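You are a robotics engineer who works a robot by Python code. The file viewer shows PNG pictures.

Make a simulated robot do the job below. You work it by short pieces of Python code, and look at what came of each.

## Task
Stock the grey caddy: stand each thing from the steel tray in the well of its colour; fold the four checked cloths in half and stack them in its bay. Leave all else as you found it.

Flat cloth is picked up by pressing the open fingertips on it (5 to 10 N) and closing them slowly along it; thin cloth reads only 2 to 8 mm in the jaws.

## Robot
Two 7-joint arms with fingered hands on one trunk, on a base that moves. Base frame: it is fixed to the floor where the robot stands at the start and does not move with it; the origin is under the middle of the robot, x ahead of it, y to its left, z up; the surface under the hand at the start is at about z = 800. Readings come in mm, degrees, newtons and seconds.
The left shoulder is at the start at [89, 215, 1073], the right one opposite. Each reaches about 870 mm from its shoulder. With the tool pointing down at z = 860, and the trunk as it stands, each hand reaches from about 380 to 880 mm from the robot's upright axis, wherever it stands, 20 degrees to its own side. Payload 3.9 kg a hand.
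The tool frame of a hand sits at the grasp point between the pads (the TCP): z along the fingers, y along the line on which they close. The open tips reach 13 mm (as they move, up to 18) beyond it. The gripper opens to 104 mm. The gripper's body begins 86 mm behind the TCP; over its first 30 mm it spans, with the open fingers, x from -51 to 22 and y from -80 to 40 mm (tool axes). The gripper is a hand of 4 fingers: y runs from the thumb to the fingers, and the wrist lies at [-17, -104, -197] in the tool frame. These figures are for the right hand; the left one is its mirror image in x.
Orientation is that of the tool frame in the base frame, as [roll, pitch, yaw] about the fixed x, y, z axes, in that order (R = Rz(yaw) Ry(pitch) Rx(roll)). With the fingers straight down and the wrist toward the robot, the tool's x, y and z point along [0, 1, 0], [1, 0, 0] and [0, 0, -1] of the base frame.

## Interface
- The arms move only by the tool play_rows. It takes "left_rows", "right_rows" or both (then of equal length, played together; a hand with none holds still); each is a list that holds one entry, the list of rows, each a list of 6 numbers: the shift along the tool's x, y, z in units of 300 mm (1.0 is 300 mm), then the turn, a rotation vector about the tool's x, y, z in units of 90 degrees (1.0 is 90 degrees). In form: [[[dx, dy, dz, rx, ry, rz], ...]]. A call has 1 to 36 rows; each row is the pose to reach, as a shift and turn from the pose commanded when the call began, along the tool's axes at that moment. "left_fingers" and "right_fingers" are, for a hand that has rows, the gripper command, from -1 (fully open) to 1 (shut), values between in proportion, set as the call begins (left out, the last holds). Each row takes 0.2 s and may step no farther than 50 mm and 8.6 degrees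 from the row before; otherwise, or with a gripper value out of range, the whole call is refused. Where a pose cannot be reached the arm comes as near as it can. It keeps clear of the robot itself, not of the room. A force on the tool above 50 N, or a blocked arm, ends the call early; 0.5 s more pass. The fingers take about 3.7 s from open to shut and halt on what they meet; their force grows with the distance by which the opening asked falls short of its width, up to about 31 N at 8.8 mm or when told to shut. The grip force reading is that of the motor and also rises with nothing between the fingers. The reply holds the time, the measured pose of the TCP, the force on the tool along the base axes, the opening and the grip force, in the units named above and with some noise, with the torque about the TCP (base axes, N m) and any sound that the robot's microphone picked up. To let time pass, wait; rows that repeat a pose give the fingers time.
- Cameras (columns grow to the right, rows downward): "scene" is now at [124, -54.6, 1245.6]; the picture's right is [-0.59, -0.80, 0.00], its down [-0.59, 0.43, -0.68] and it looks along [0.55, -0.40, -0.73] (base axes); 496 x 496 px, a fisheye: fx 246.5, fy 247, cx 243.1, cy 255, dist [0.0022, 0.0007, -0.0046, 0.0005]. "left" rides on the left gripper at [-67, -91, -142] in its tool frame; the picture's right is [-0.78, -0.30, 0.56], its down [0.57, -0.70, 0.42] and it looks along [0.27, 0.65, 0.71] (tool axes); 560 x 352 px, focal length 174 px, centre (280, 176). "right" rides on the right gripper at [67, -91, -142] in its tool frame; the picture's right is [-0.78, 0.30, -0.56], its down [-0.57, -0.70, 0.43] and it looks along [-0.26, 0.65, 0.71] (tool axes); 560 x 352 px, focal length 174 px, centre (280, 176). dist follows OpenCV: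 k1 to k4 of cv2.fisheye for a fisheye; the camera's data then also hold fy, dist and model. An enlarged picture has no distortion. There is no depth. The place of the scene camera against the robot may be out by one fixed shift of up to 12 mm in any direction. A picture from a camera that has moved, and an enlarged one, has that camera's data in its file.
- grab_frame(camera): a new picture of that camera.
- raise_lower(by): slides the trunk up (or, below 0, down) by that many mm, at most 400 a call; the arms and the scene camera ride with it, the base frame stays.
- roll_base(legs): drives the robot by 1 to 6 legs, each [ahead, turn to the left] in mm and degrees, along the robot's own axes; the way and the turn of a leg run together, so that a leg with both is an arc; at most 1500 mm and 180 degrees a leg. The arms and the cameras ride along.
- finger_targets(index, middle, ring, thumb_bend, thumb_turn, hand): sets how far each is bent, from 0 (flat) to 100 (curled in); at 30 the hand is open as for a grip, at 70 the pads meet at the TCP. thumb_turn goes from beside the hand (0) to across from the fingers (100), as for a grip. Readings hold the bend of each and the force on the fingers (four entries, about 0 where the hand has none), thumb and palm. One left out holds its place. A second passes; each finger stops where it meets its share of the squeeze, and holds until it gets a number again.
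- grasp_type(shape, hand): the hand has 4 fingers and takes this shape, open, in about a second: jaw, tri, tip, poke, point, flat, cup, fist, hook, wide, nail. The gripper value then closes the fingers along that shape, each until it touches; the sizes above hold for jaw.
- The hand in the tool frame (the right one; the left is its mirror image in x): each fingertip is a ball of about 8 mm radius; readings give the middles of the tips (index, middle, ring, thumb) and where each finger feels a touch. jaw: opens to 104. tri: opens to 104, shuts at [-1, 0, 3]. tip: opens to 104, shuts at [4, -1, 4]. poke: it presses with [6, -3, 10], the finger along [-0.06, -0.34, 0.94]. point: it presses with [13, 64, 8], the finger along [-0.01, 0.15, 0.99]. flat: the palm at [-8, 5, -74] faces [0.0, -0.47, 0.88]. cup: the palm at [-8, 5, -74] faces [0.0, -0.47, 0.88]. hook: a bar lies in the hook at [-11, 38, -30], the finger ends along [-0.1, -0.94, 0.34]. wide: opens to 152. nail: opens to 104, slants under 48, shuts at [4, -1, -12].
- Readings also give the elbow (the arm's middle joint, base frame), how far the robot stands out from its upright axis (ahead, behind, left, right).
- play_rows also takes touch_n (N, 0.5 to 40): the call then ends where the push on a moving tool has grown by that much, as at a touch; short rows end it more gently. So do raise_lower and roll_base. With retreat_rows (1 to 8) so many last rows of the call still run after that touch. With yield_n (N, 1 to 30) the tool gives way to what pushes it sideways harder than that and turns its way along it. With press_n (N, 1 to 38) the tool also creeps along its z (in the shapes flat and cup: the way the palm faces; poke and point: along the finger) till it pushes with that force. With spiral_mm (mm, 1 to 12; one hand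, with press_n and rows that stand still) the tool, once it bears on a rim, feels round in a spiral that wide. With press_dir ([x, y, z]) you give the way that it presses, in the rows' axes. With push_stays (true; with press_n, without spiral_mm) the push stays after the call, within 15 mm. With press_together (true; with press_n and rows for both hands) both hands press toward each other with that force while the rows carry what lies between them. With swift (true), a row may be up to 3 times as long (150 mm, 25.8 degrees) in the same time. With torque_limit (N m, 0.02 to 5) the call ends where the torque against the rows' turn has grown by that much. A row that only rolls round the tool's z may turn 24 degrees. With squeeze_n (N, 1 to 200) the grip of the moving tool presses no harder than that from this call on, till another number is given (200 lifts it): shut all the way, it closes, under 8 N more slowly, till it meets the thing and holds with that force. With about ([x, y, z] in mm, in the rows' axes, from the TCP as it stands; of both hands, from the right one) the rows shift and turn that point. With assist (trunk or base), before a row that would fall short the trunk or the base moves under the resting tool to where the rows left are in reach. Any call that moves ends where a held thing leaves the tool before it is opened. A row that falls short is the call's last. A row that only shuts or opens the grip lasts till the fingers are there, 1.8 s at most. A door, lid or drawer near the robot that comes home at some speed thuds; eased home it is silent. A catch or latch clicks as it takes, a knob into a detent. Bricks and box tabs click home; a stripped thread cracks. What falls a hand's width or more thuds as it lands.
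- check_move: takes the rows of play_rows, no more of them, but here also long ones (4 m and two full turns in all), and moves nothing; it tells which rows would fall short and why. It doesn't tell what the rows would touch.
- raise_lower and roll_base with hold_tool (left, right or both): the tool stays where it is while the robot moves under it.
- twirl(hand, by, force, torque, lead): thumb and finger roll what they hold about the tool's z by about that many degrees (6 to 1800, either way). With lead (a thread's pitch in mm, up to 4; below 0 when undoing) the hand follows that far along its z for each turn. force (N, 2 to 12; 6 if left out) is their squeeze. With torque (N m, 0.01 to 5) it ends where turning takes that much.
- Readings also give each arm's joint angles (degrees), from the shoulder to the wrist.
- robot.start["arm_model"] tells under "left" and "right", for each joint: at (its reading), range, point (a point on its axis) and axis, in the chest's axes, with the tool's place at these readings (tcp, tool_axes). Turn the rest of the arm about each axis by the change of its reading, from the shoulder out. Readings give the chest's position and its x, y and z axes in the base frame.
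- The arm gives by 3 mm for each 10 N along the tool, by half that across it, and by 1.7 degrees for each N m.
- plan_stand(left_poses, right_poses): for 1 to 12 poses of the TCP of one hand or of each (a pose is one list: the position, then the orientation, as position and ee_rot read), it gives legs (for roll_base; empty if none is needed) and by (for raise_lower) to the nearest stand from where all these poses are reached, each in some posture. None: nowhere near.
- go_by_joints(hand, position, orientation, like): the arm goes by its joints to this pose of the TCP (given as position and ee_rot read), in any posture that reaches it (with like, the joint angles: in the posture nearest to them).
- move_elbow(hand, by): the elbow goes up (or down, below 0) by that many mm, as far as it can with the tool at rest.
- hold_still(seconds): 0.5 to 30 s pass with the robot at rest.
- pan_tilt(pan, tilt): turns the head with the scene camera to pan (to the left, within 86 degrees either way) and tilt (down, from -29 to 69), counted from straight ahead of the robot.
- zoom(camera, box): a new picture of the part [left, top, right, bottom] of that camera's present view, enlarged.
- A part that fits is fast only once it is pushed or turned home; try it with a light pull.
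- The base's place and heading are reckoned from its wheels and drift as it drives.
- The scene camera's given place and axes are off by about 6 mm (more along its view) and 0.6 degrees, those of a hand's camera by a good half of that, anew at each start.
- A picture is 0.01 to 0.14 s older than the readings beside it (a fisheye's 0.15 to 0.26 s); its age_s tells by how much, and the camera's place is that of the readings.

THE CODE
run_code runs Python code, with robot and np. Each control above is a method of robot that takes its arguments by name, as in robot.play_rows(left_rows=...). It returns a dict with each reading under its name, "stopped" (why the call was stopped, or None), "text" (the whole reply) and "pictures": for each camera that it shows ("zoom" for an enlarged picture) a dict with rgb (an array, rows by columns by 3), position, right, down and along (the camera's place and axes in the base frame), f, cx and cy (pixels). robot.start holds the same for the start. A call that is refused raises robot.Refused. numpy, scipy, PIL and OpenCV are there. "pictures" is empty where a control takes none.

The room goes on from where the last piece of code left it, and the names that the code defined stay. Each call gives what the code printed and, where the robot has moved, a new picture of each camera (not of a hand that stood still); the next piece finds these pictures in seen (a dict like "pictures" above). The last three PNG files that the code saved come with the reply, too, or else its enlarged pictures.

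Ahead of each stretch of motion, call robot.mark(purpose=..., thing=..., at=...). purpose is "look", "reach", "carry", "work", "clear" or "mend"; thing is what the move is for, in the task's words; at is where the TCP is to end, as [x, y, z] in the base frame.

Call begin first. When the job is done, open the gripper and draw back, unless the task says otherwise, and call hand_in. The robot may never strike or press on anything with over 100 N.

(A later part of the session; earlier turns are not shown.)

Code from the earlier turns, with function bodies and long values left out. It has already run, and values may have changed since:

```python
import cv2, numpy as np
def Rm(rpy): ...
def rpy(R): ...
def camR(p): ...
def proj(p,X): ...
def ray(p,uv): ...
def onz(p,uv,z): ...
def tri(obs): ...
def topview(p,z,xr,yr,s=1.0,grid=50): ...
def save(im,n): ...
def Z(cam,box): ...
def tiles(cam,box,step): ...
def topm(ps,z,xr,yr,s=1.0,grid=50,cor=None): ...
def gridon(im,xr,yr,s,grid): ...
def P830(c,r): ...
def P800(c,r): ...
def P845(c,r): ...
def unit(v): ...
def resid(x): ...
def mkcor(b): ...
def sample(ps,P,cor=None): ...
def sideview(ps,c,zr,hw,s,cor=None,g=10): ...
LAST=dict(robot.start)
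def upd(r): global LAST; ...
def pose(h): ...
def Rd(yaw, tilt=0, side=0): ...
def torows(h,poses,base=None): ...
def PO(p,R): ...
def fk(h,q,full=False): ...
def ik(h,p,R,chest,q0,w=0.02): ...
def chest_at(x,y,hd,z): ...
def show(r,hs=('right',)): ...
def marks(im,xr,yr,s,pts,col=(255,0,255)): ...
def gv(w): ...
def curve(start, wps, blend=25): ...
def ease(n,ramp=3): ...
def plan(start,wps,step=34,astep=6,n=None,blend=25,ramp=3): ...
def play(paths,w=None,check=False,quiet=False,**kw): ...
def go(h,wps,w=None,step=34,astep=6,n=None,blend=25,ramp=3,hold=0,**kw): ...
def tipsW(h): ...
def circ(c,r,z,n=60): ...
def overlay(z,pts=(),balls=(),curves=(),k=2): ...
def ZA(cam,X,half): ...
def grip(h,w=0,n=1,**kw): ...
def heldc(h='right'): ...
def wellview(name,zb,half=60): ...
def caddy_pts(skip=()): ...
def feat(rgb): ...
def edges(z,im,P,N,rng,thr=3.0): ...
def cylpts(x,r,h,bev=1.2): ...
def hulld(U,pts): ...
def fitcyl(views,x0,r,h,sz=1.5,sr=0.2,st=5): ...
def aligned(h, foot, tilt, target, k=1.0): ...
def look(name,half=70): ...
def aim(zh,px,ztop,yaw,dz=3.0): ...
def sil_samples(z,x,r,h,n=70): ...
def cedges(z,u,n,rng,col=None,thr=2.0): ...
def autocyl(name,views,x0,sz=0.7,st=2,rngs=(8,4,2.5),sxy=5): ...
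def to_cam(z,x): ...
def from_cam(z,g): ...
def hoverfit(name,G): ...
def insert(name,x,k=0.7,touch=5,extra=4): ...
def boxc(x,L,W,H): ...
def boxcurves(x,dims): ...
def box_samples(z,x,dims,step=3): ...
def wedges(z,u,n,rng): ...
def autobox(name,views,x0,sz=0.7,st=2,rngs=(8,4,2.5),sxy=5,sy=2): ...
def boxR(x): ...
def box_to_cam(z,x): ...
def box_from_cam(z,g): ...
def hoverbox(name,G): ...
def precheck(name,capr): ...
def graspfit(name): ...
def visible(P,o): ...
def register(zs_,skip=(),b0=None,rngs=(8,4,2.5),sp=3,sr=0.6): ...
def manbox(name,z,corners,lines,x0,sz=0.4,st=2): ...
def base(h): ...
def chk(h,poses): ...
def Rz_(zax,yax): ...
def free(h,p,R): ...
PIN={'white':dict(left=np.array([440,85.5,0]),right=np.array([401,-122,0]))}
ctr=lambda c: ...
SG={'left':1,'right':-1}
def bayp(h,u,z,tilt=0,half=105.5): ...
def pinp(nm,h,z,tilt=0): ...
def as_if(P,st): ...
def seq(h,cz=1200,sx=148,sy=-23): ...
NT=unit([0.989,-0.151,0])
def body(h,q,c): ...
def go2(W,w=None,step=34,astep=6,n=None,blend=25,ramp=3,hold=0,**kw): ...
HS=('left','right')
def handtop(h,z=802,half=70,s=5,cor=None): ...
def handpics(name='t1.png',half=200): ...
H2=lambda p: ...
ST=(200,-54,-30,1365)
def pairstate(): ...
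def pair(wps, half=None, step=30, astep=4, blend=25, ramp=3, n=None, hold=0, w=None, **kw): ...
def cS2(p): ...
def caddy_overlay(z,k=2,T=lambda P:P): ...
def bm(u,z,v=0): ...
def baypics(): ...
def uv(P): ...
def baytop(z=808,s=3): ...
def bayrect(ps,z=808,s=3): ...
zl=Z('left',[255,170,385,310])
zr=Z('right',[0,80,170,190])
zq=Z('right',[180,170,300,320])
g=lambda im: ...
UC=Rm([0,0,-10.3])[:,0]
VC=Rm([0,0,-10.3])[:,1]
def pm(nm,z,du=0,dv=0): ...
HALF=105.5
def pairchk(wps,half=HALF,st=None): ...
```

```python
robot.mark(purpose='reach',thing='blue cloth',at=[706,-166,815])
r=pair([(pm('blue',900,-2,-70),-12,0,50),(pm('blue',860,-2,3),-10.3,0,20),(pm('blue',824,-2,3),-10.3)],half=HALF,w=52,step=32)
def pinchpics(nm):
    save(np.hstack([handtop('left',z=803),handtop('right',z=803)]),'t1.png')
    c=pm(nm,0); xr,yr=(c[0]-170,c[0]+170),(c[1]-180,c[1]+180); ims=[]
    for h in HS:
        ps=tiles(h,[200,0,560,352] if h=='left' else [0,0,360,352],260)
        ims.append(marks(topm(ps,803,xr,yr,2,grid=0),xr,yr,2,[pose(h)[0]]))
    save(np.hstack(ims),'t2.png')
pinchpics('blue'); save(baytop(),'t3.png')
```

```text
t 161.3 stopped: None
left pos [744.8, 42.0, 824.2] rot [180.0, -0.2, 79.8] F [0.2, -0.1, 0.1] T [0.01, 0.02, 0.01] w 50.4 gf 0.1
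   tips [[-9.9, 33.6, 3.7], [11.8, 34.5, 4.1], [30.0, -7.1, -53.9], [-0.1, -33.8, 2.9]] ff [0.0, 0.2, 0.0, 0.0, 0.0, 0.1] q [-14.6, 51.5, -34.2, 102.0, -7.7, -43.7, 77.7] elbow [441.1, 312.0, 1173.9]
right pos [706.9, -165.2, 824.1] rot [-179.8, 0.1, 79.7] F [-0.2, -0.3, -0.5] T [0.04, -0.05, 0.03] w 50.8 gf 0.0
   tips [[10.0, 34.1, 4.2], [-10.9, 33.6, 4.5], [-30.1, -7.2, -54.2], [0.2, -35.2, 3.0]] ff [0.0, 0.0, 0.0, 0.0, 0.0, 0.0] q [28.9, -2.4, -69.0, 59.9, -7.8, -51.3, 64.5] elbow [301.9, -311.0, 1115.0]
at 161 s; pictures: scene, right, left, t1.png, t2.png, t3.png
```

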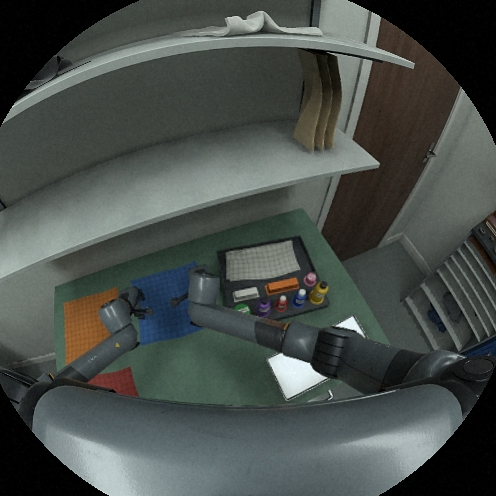

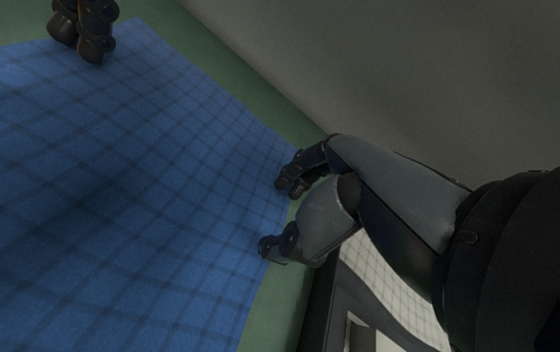

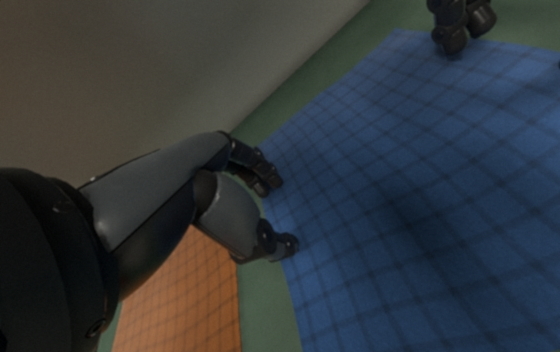

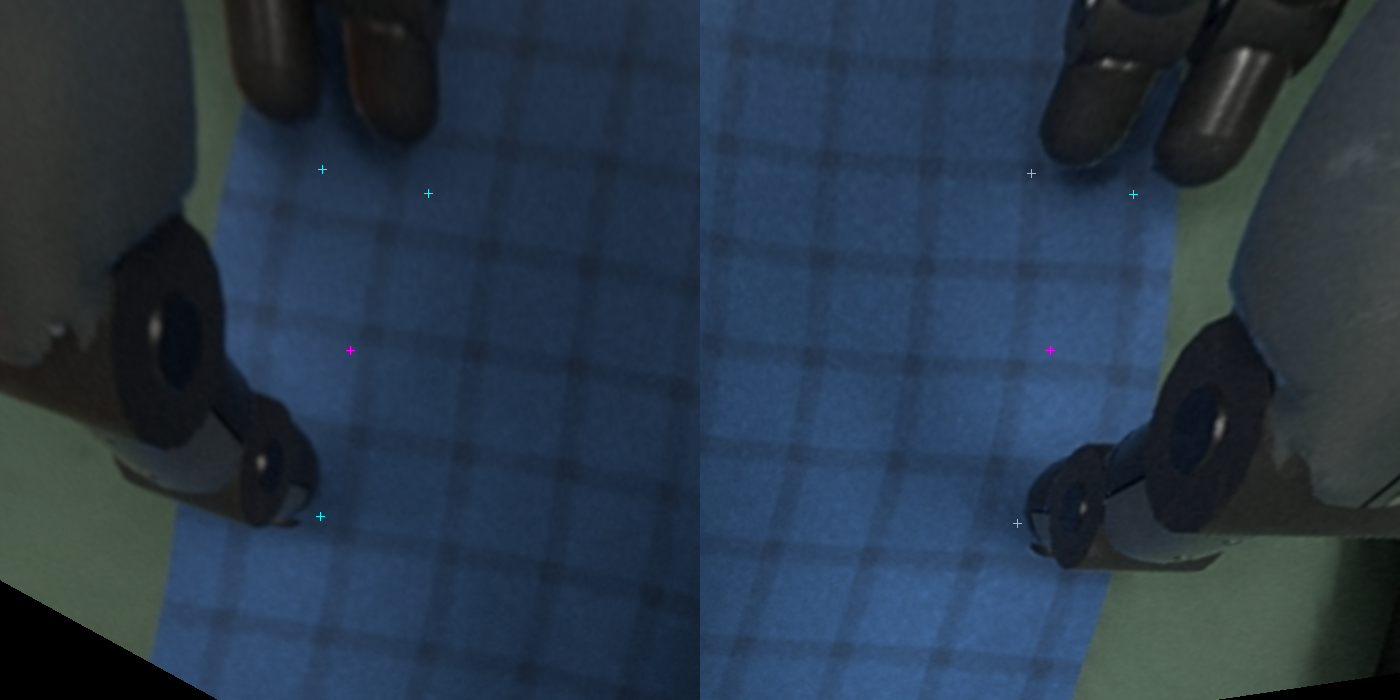

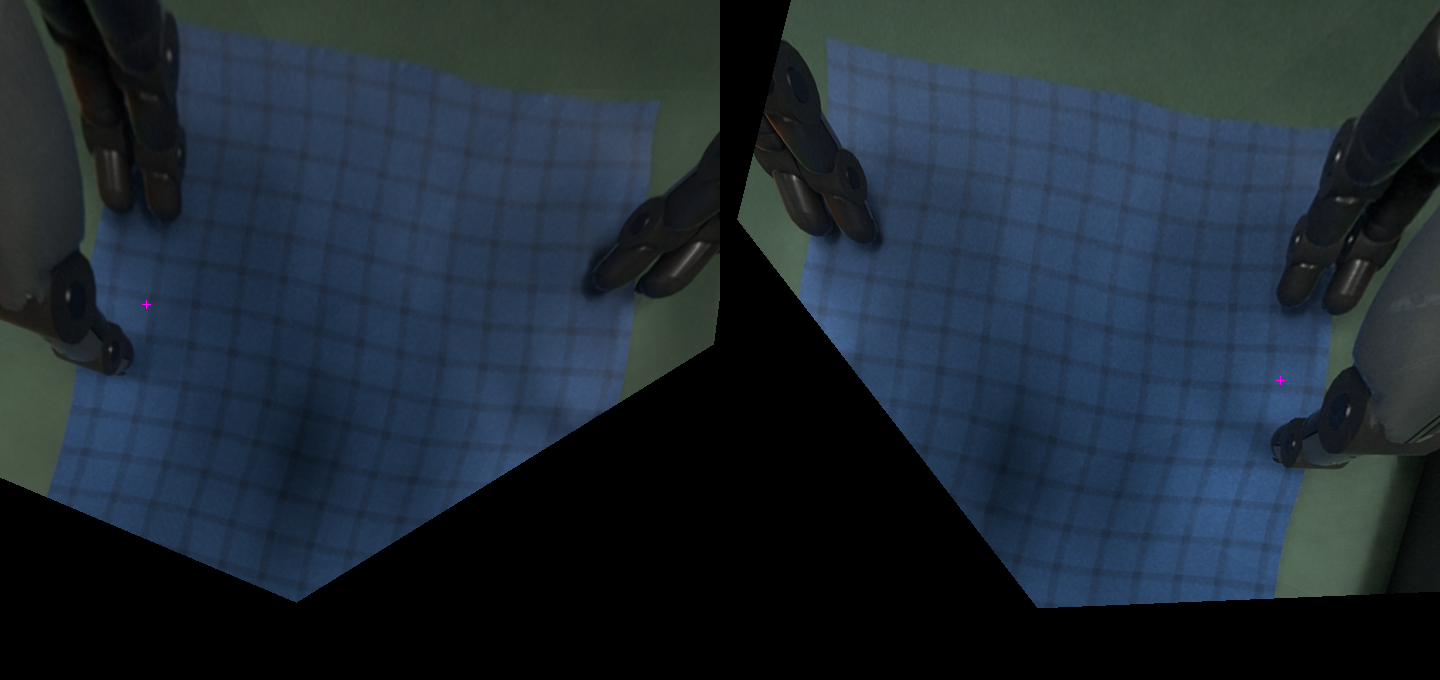

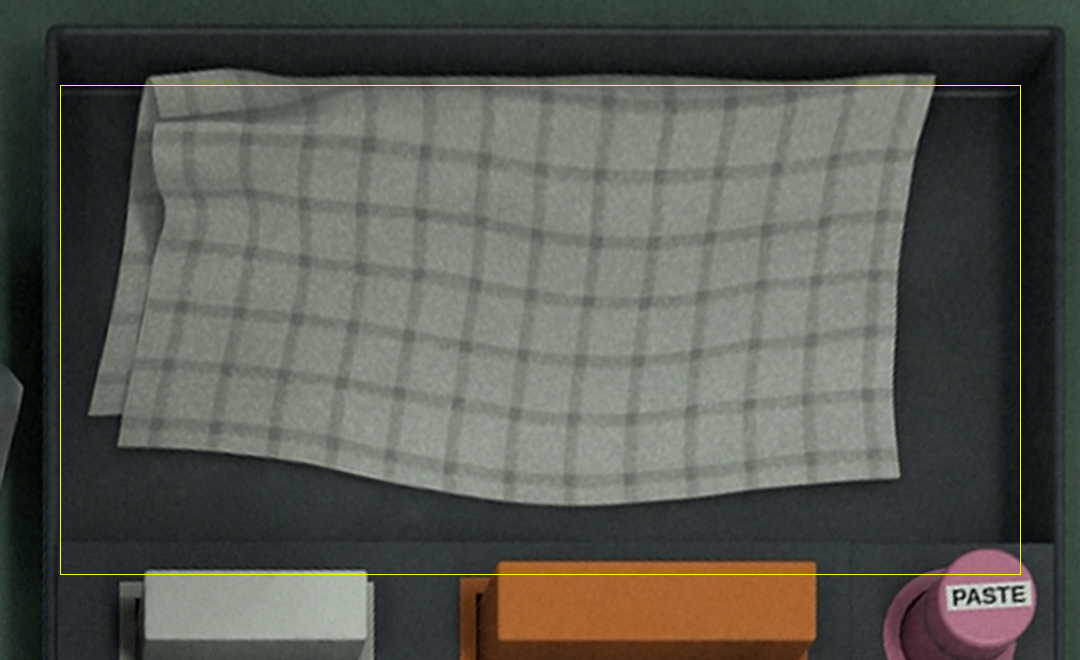

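```python
robot.mark(purpose='work',thing='blue cloth',at=[703,-161,813])
def pinch(d):
    r=go2({h:[(base(h)[0]*[1,1,0]+d[h][0]*UC+d[h][1]*VC+[0,0,818.5],base(h)[1])] for h in HS},n=2,quiet=True)
    r=play({h:[base(h)]*4 for h in HS},press_n=7,quiet=True); print([(r[h+'_position'],r[h+'_ft_force']) for h in HS])
    save(np.hstack([handtop('left',z=803),handtop('right',z=803)]),'t1.png')
    assert all(r[h+'_ft_force'][2]>4 for h in HS)
    return play({h:[base(h)]*6 for h in HS},w=0,press_n=7)
r=pinch({'left':(-1.5,-3.5),'right':(-4.5,3.5)})
handpics('t2.png')
```

```text
[([743.0, 39.6, 815.8], [0.6, 1.6, 6.3]), ([703.1, -161.1, 813.2], [-0.7, -2.1, 9.0])]
t 167.7 stopped: None
left pos [742.4, 39.5, 814.1] rot [179.6, -0.1, 79.8] F [-0.1, 1.1, 7.3] T [-0.08, -0.09, 0.0] w 0.0 gf 30.7
   tips [[-8.3, 14.3, 2.2], [10.9, -7.9, -0.7], [29.9, -4.9, -64.1], [-1.3, 8.3, -2.6]] ff [0.0, 0.0, 0.0, 0.0, 0.0, 0.0] q [-14.3, 49.3, -34.6, 99.4, -9.9, -42.4, 78.1] elbow [438.2, 306.2, 1166.1]
right pos [702.8, -159.9, 813.1] rot [179.9, 0.1, 79.9] F [0.5, -0.6, 7.0] T [0.05, -0.01, 0.05] w 2.4 gf 31.2
   tips [[7.9, 12.3, 3.2], [-11.2, 1.5, 3.4], [-29.7, -4.8, -65.6], [3.0, -4.9, -0.2]] ff [0.1, 0.0, 0.0, 0.1, 0.0, 0.0] q [30.9, -2.1, -73.5, 57.6, -6.7, -49.6, 69.3] elbow [308.0, -313.9, 1120.1]
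at 168 s; pictures: scene, right, left, t1.png, t2.png
```

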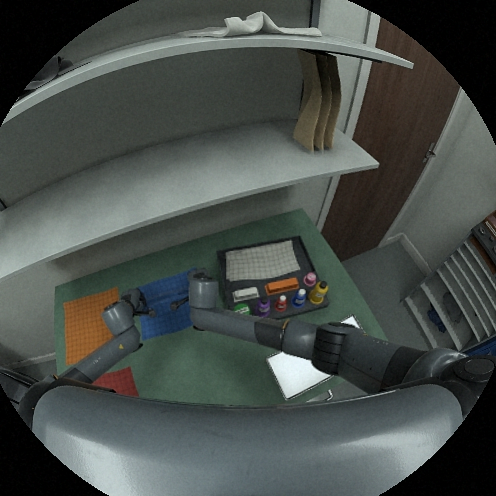

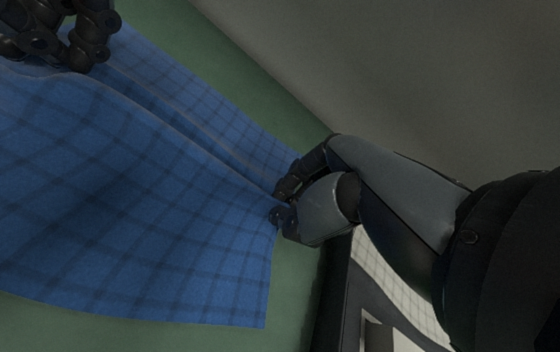

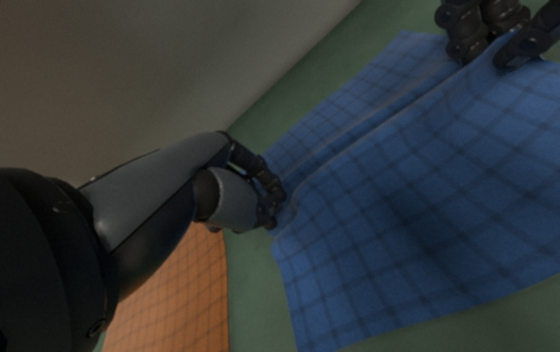

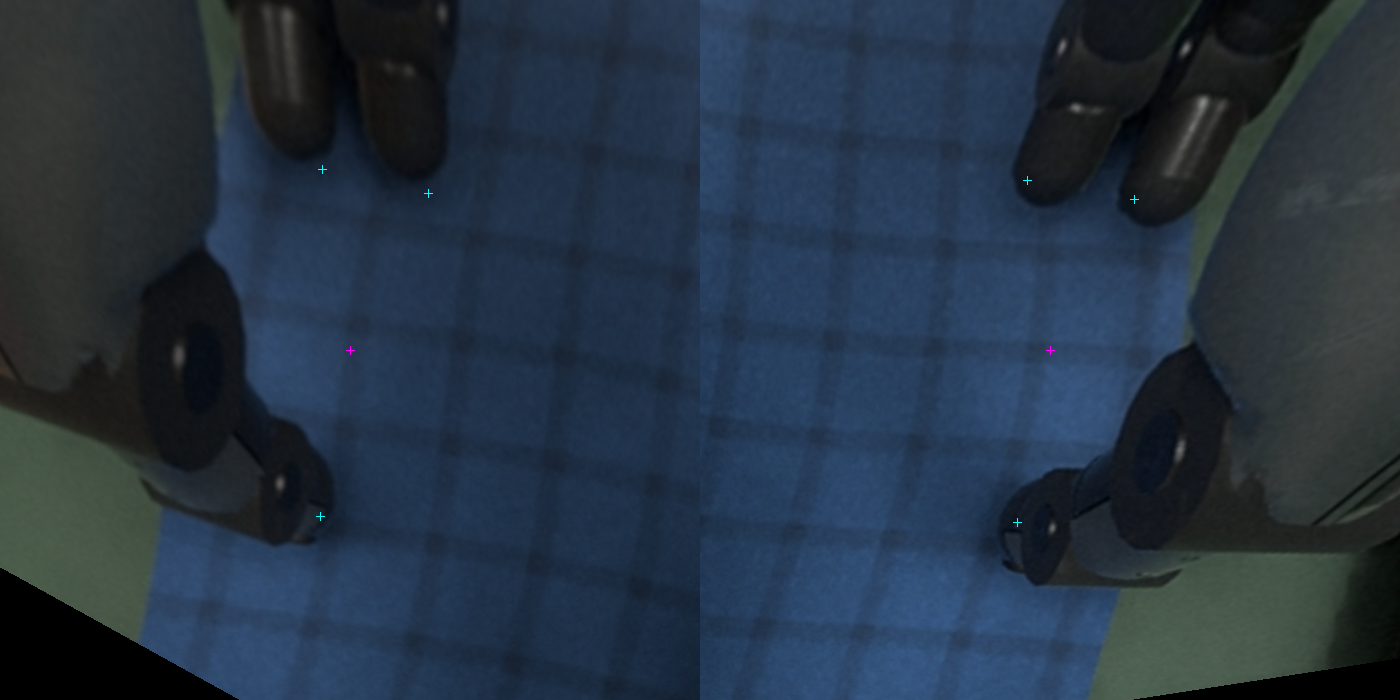

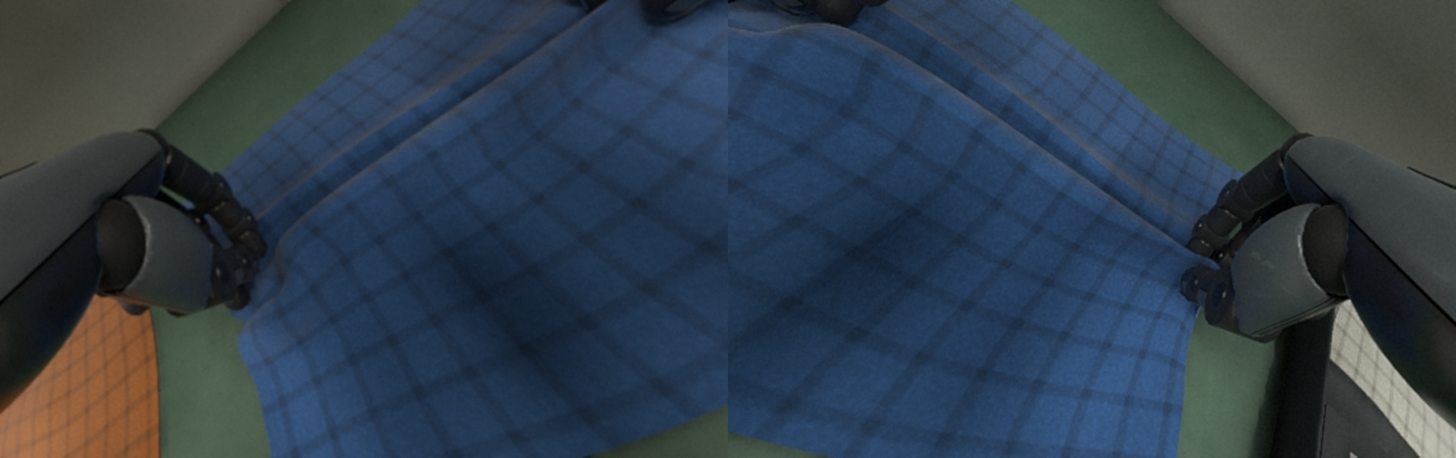

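```python
zl=ZA('left',np.r_[pose('right')[0][:2],820],90); zr=ZA('right',np.r_[pose('left')[0][:2],820],90)
save(g(np.vstack([overlay(zl),overlay(zr)])),'t3.png')
save(g(overlay(ZA('left',pose('left')[0],70))),'t1.png'); save(g(overlay(ZA('right',pose('right')[0],70))),'t2.png')
print(LAST['left_bend'],LAST['right_bend'])
```

```text
[67.0, 75.0, 100.0, 73.0, 100.0] [68.0, 72.0, 100.0, 69.0, 100.0]
at 168 s; pictures: t3.png, t1.png, t2.png
```

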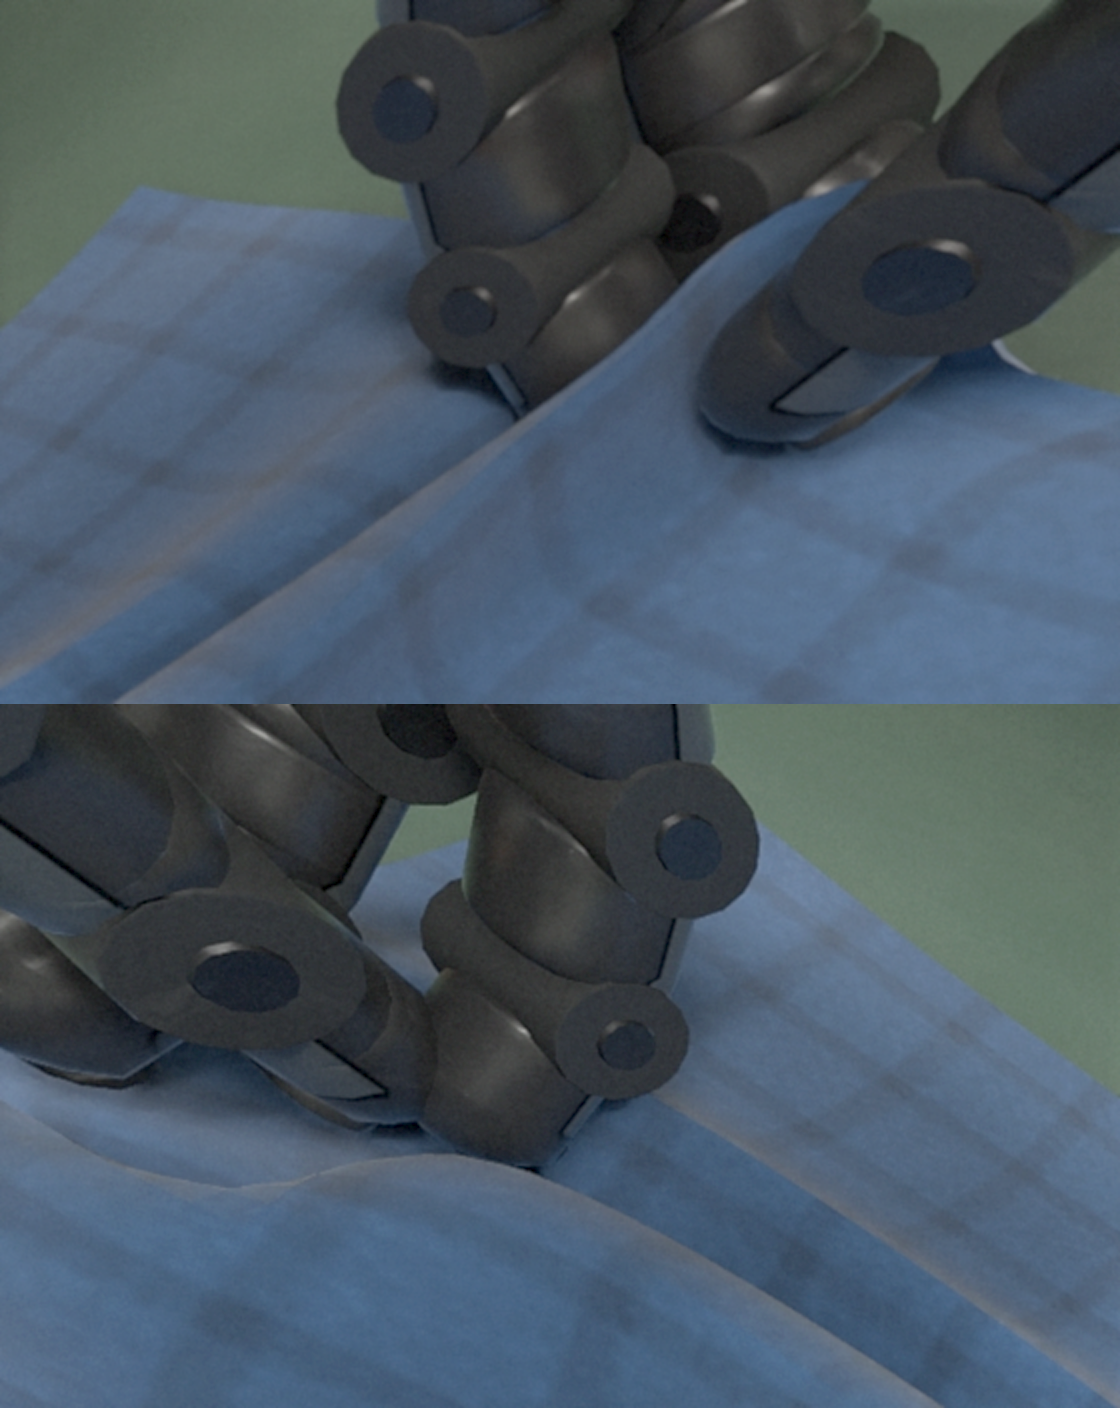

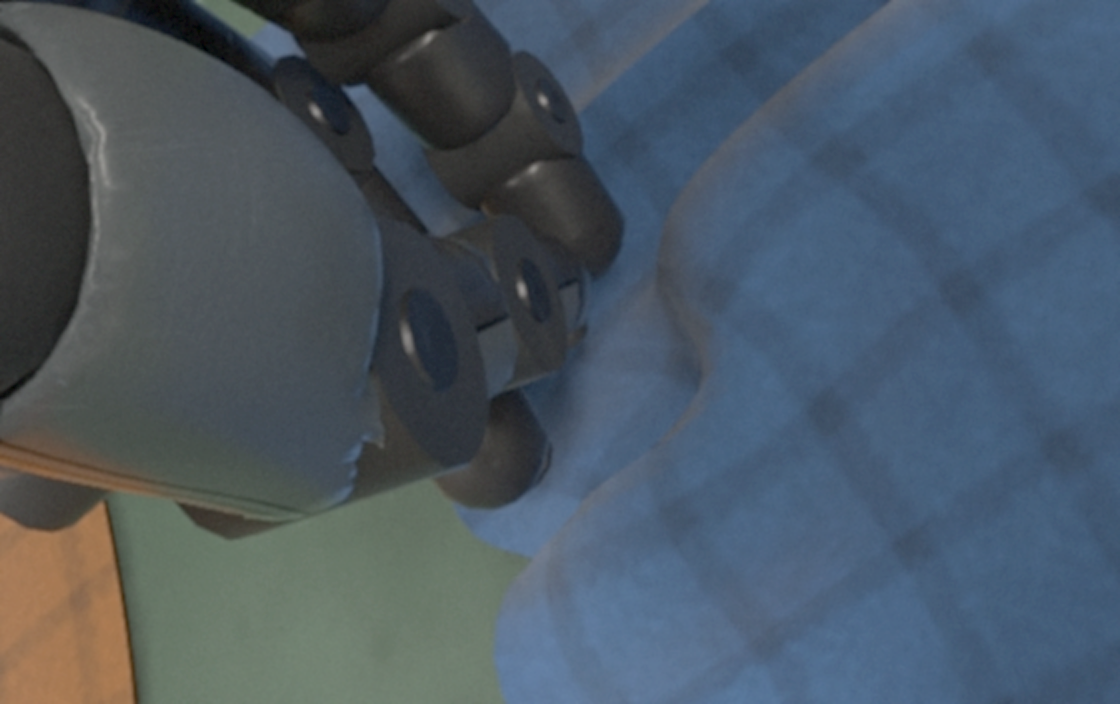

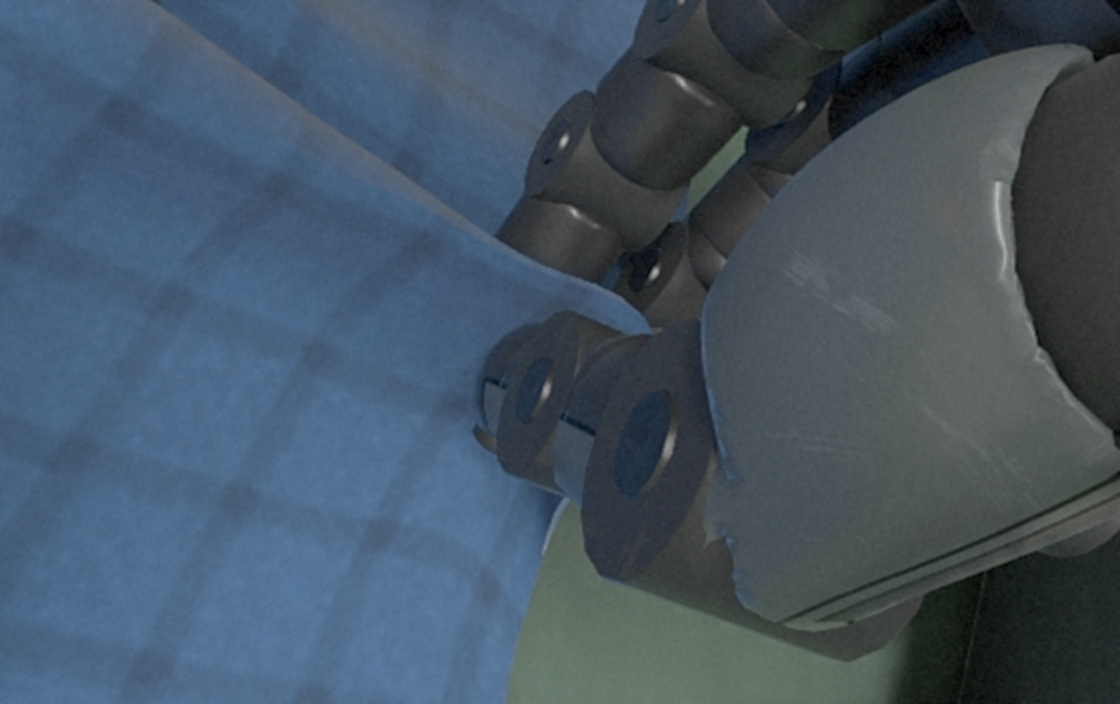

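```python
robot.mark(purpose='mend',thing='blue cloth',at=[738,40,838])
p,R=base('left')
r=go('left',[(p*[1,1,0]+[0,0,834],Rd(-10.3))],n=3,ramp=1.5,quiet=True)
r=go('left',[(p*[1,1,0]+[0,0,838]-6*UC,Rd(-10.3))],n=3,hold=6,w=56)
zr=ZA('right',np.r_[pose('left')[0][:2],815],110); save(g(overlay(zr)),'t3.png')
c=pm('blue',0); xr,yr=(c[0]-150,c[0]+150),(c[1]-150,c[1]+170); ims=[]
for h in HS:
    ps=tiles(h,[200,0,560,352] if h=='left' else [0,0,360,352],260)
    ims.append(g(marks(topm(ps,803,xr,yr,2.2,grid=0),xr,yr,2.2,[pose(h)[0]])))
save(np.hstack(ims),'t2.png'); save(g(handtop('left',z=803,half=80)),'t1.png')
```

```text
t 171.5 stopped: None
left pos [736.8, 40.0, 838.3] rot [179.9, -0.1, 79.4] F [0.1, 0.2, -0.1] T [-0.04, 0.0, -0.01] w 55.6 gf 0.0
   tips [[-9.6, 36.1, 4.6], [11.5, 36.1, 4.1], [29.3, -7.0, -54.3], [0.6, -36.4, 2.8]] ff [0.0, 0.0, 0.0, 0.0, 0.1, 0.0] q [-16.4, 52.4, -33.1, 105.6, -7.4, -45.2, 76.9] elbow [437.0, 317.8, 1179.0]
at 172 s; pictures: scene, left, t3.png, t2.png, t1.png
```

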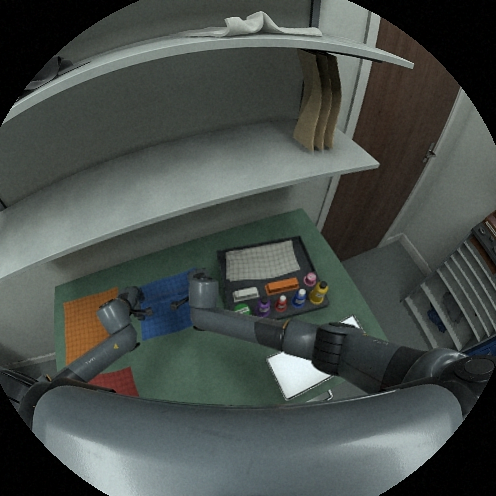

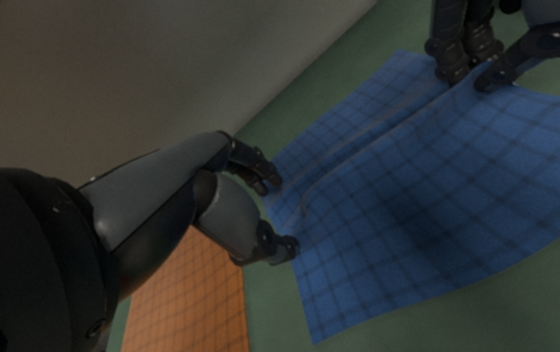

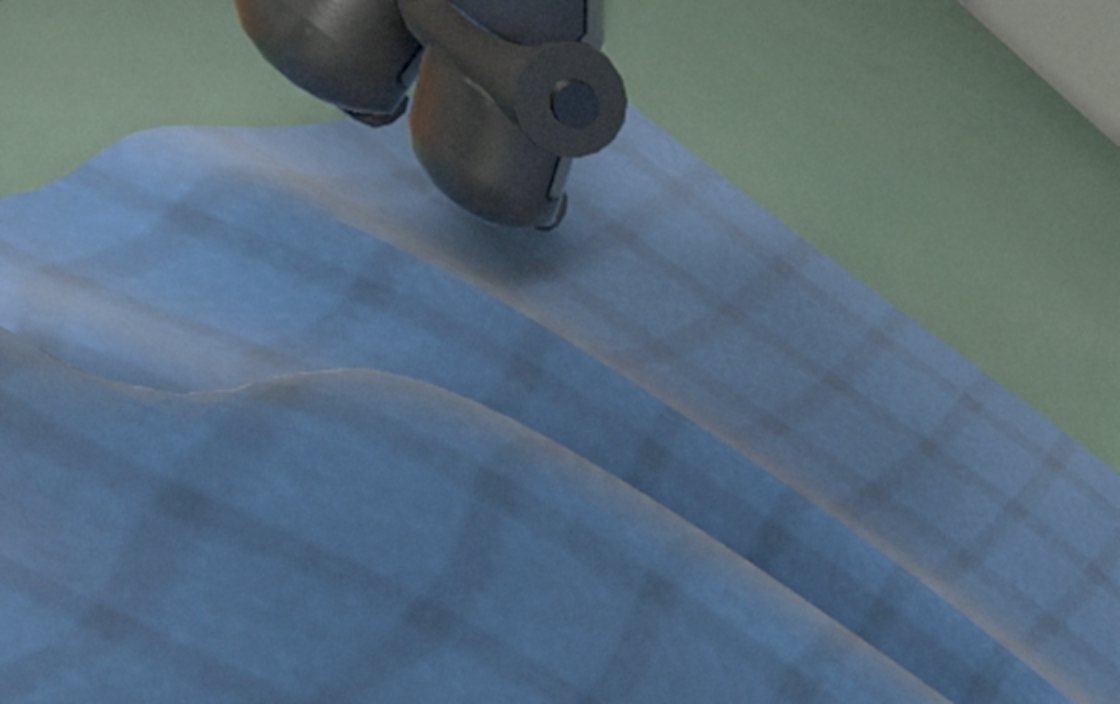

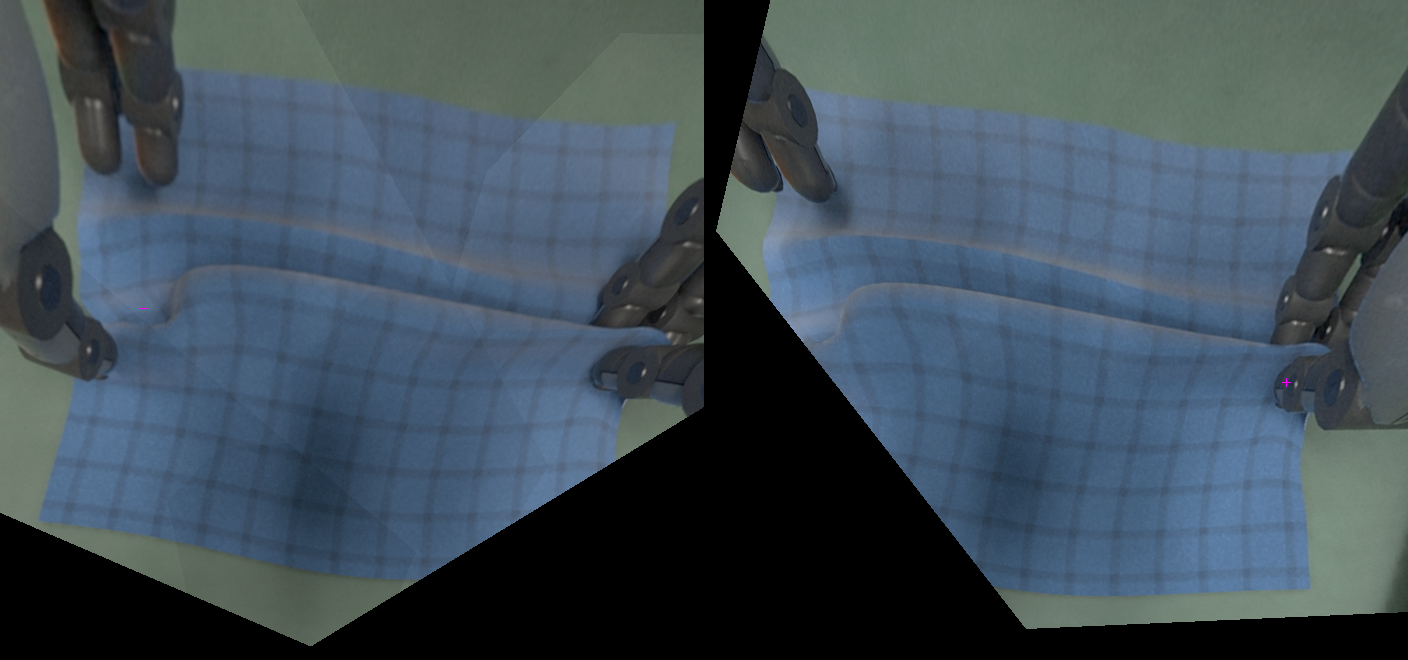

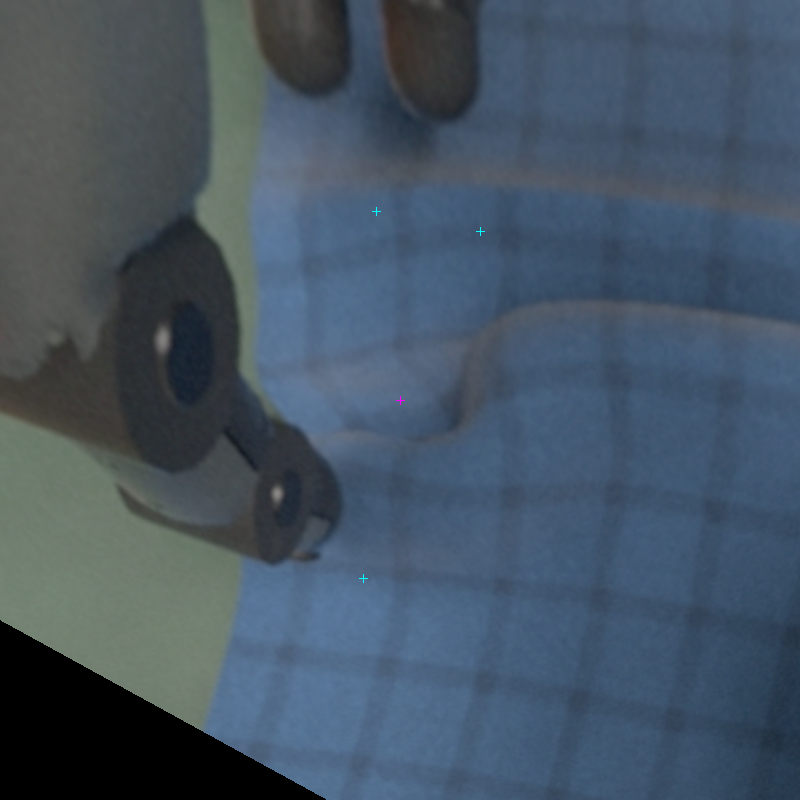

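```python
robot.mark(purpose='mend',thing='blue cloth',at=[734,31,818])
r=go('left',[([734,31,834],Rd(-10.3),6),([734,31,818.5],Rd(-10.3))],step=7,ramp=1.5,w=38)
zr=ZA('right',np.r_[pose('left')[0][:2],815],110); save(g(overlay(zr)),'t3.png')
save(g(overlay(ZA('left',pose('left')[0],70))),'t1.png')
```

```text
t 172.8 stopped: None
left pos [733.9, 30.7, 818.9] rot [179.9, -0.1, 79.4] F [0.2, 0.2, 0.3] T [-0.04, 0.02, -0.03] w 36.8 gf 0.1
   tips [[-9.5, 26.9, 4.3], [11.0, 27.0, 3.9], [29.3, -7.0, -54.3], [-0.1, -28.5, 3.6]] ff [0.1, 0.0, 0.0, 0.0, 0.0, 0.1] q [-14.9, 48.8, -34.6, 101.6, -10.0, -44.3, 77.3] elbow [434.0, 305.9, 1165.0]
at 173 s; pictures: scene, left, t3.png, t1.png
```

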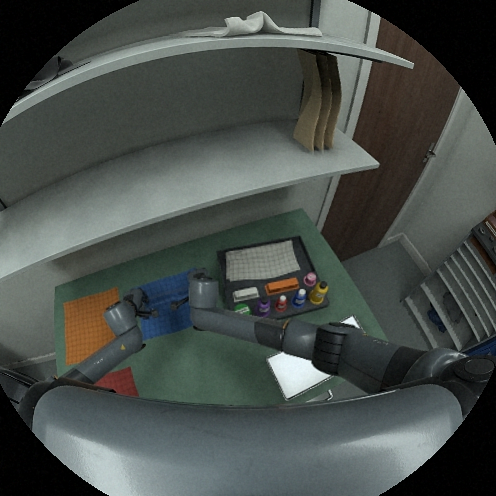

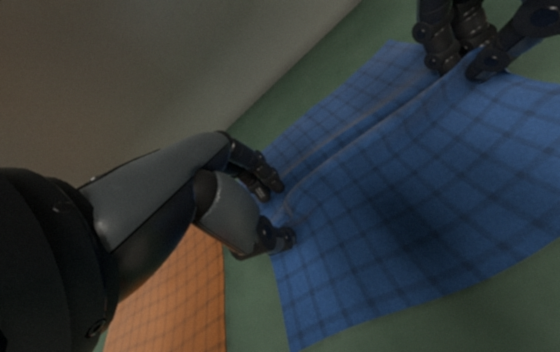

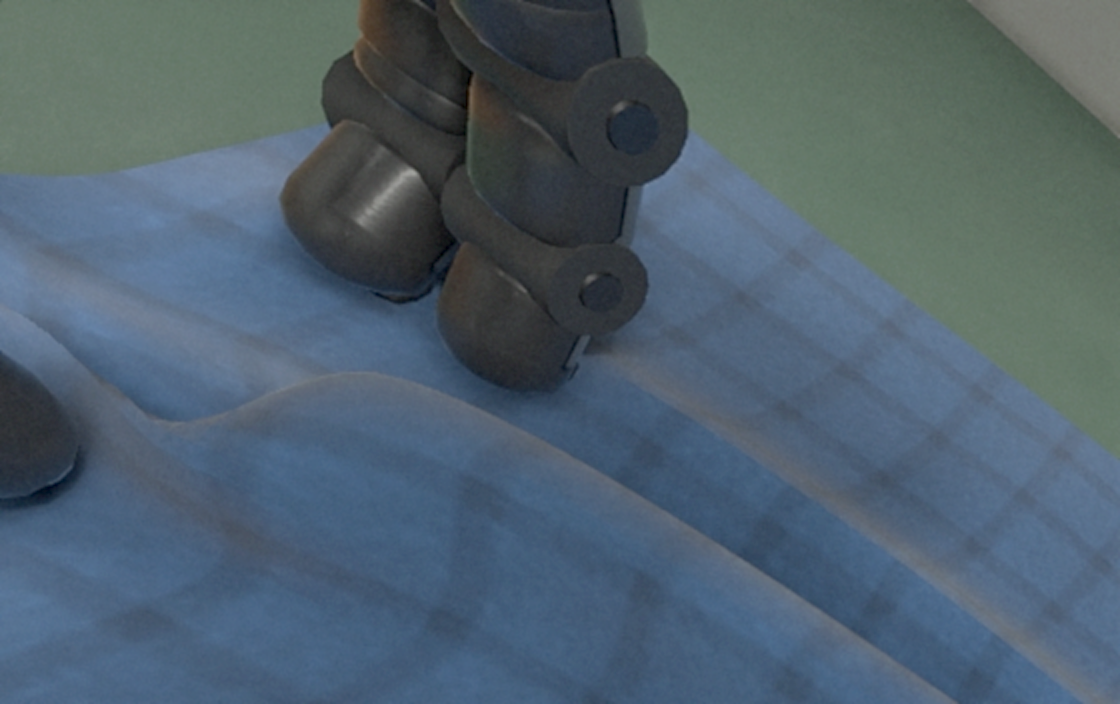

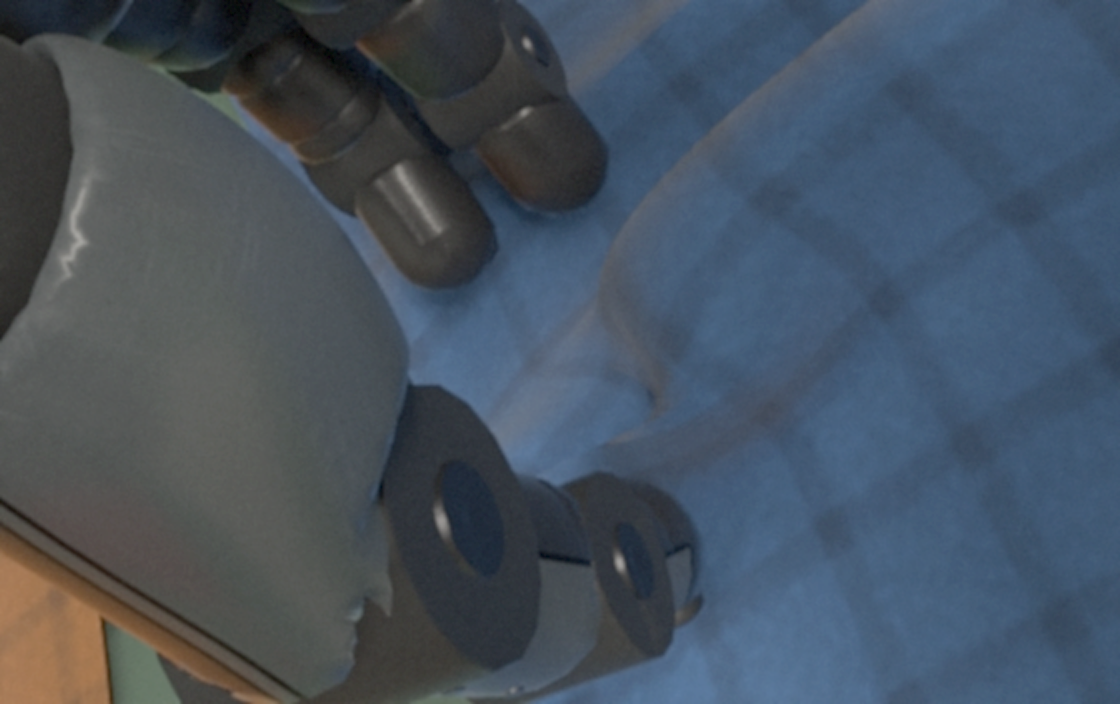

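```python
def cop(h,r,r0):
    Fz=np.array(r[h+'_ft_force'])-np.array(r0[h+'_ft_force']); T=(np.array(r[h+'_ft_torque'])-np.array(r0[h+'_ft_torque']))*1000
    Fu,Fv=Fz@UC,Fz@VC; u=-((T@VC)+11*Fu)/Fz[2]; v=((T@UC)-11*Fv)/Fz[2]
    return round(float(Fz[2]),1),round(float(u),1),round(float(v),1)
r0=dict(LAST)
robot.mark(purpose='mend',thing='blue cloth',at=[734,31,815])
p,R=base('left')
r=play({'left':[(p,Rd(-10.3,1.0))]*5},press_n=6); print('cop',cop('left',r,r0))
```

```text
t 174.2 stopped: None
left pos [734.3, 30.1, 815.8] rot [179.1, 0.2, 79.4] F [-0.4, 0.4, 5.9] T [0.03, 0.18, -0.02] w 38.4 gf 0.1
   tips [[-8.6, 26.0, 2.8], [11.0, 27.0, 3.9], [29.3, -7.0, -54.3], [-0.1, -28.5, 3.6]] ff [0.1, 0.1, 0.0, 0.0, 0.5, 0.0] q [-15.2, 47.9, -34.3, 100.5, -11.7, -43.0, 78.0] elbow [431.0, 303.9, 1162.0]
cop (5.6, -29.1, 7.0)
at 174 s; pictures: scene, left
```

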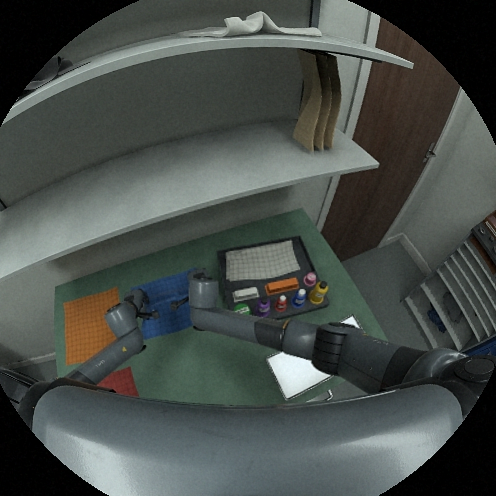

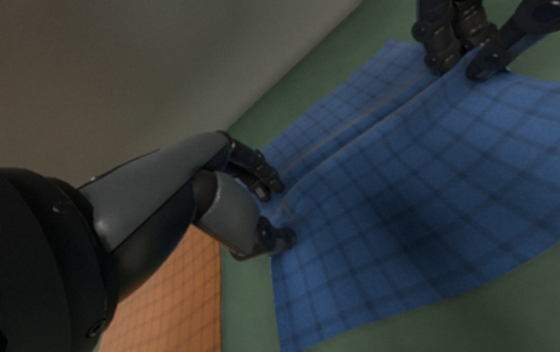

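```python
p,R=base('left')
r=play({'left':[(p,Rd(-10.3,0.0))]*3},press_n=8); print('cop',cop('left',r,r0))
r=play({'left':[base('left')]*4},press_n=8,w=78); print('cop',cop('left',r,r0))
zr=ZA('right',np.r_[pose('left')[0][:2],815],130); save(g(overlay(zr)),'t3.png')
save(g(handtop('left',z=803,half=80)),'t1.png')
```

```text
t 175.2 stopped: None
left pos [734.7, 29.9, 815.6] rot [179.5, 0.1, 79.9] F [-0.6, 1.7, 7.4] T [-0.01, 0.06, -0.07] w 38.0 gf 0.0
   tips [[-8.3, 25.3, 4.2], [11.0, 27.0, 3.9], [29.3, -7.0, -54.3], [-0.1, -28.5, 3.6]] ff [0.0, 0.1, 0.0, 0.0, 0.4, 0.0] q [-14.8, 47.8, -34.5, 100.5, -11.1, -43.8, 77.8] elbow [431.8, 303.1, 1160.8]
cop (7.1, -4.7, 1.1)
t 176.9 stopped: None
left pos [735.0, 28.8, 815.3] rot [179.6, 0.1, 79.7] F [0.1, -0.2, 9.5] T [-0.05, 0.1, 0.0] w 47.2 gf 3.1
   tips [[-10.2, 33.1, 4.4], [11.4, 30.2, 3.0], [29.9, -6.3, -61.0], [-0.1, -28.5, 3.6]] ff [0.0, 0.0, 0.1, 0.1, 0.1, 0.0] q [-14.6, 47.7, -34.6, 100.3, -10.7, -43.7, 77.5] elbow [433.1, 301.9, 1161.0]
cop (9.2, -8.3, -2.1)
at 177 s; pictures: scene, left, t3.png, t1.png
```

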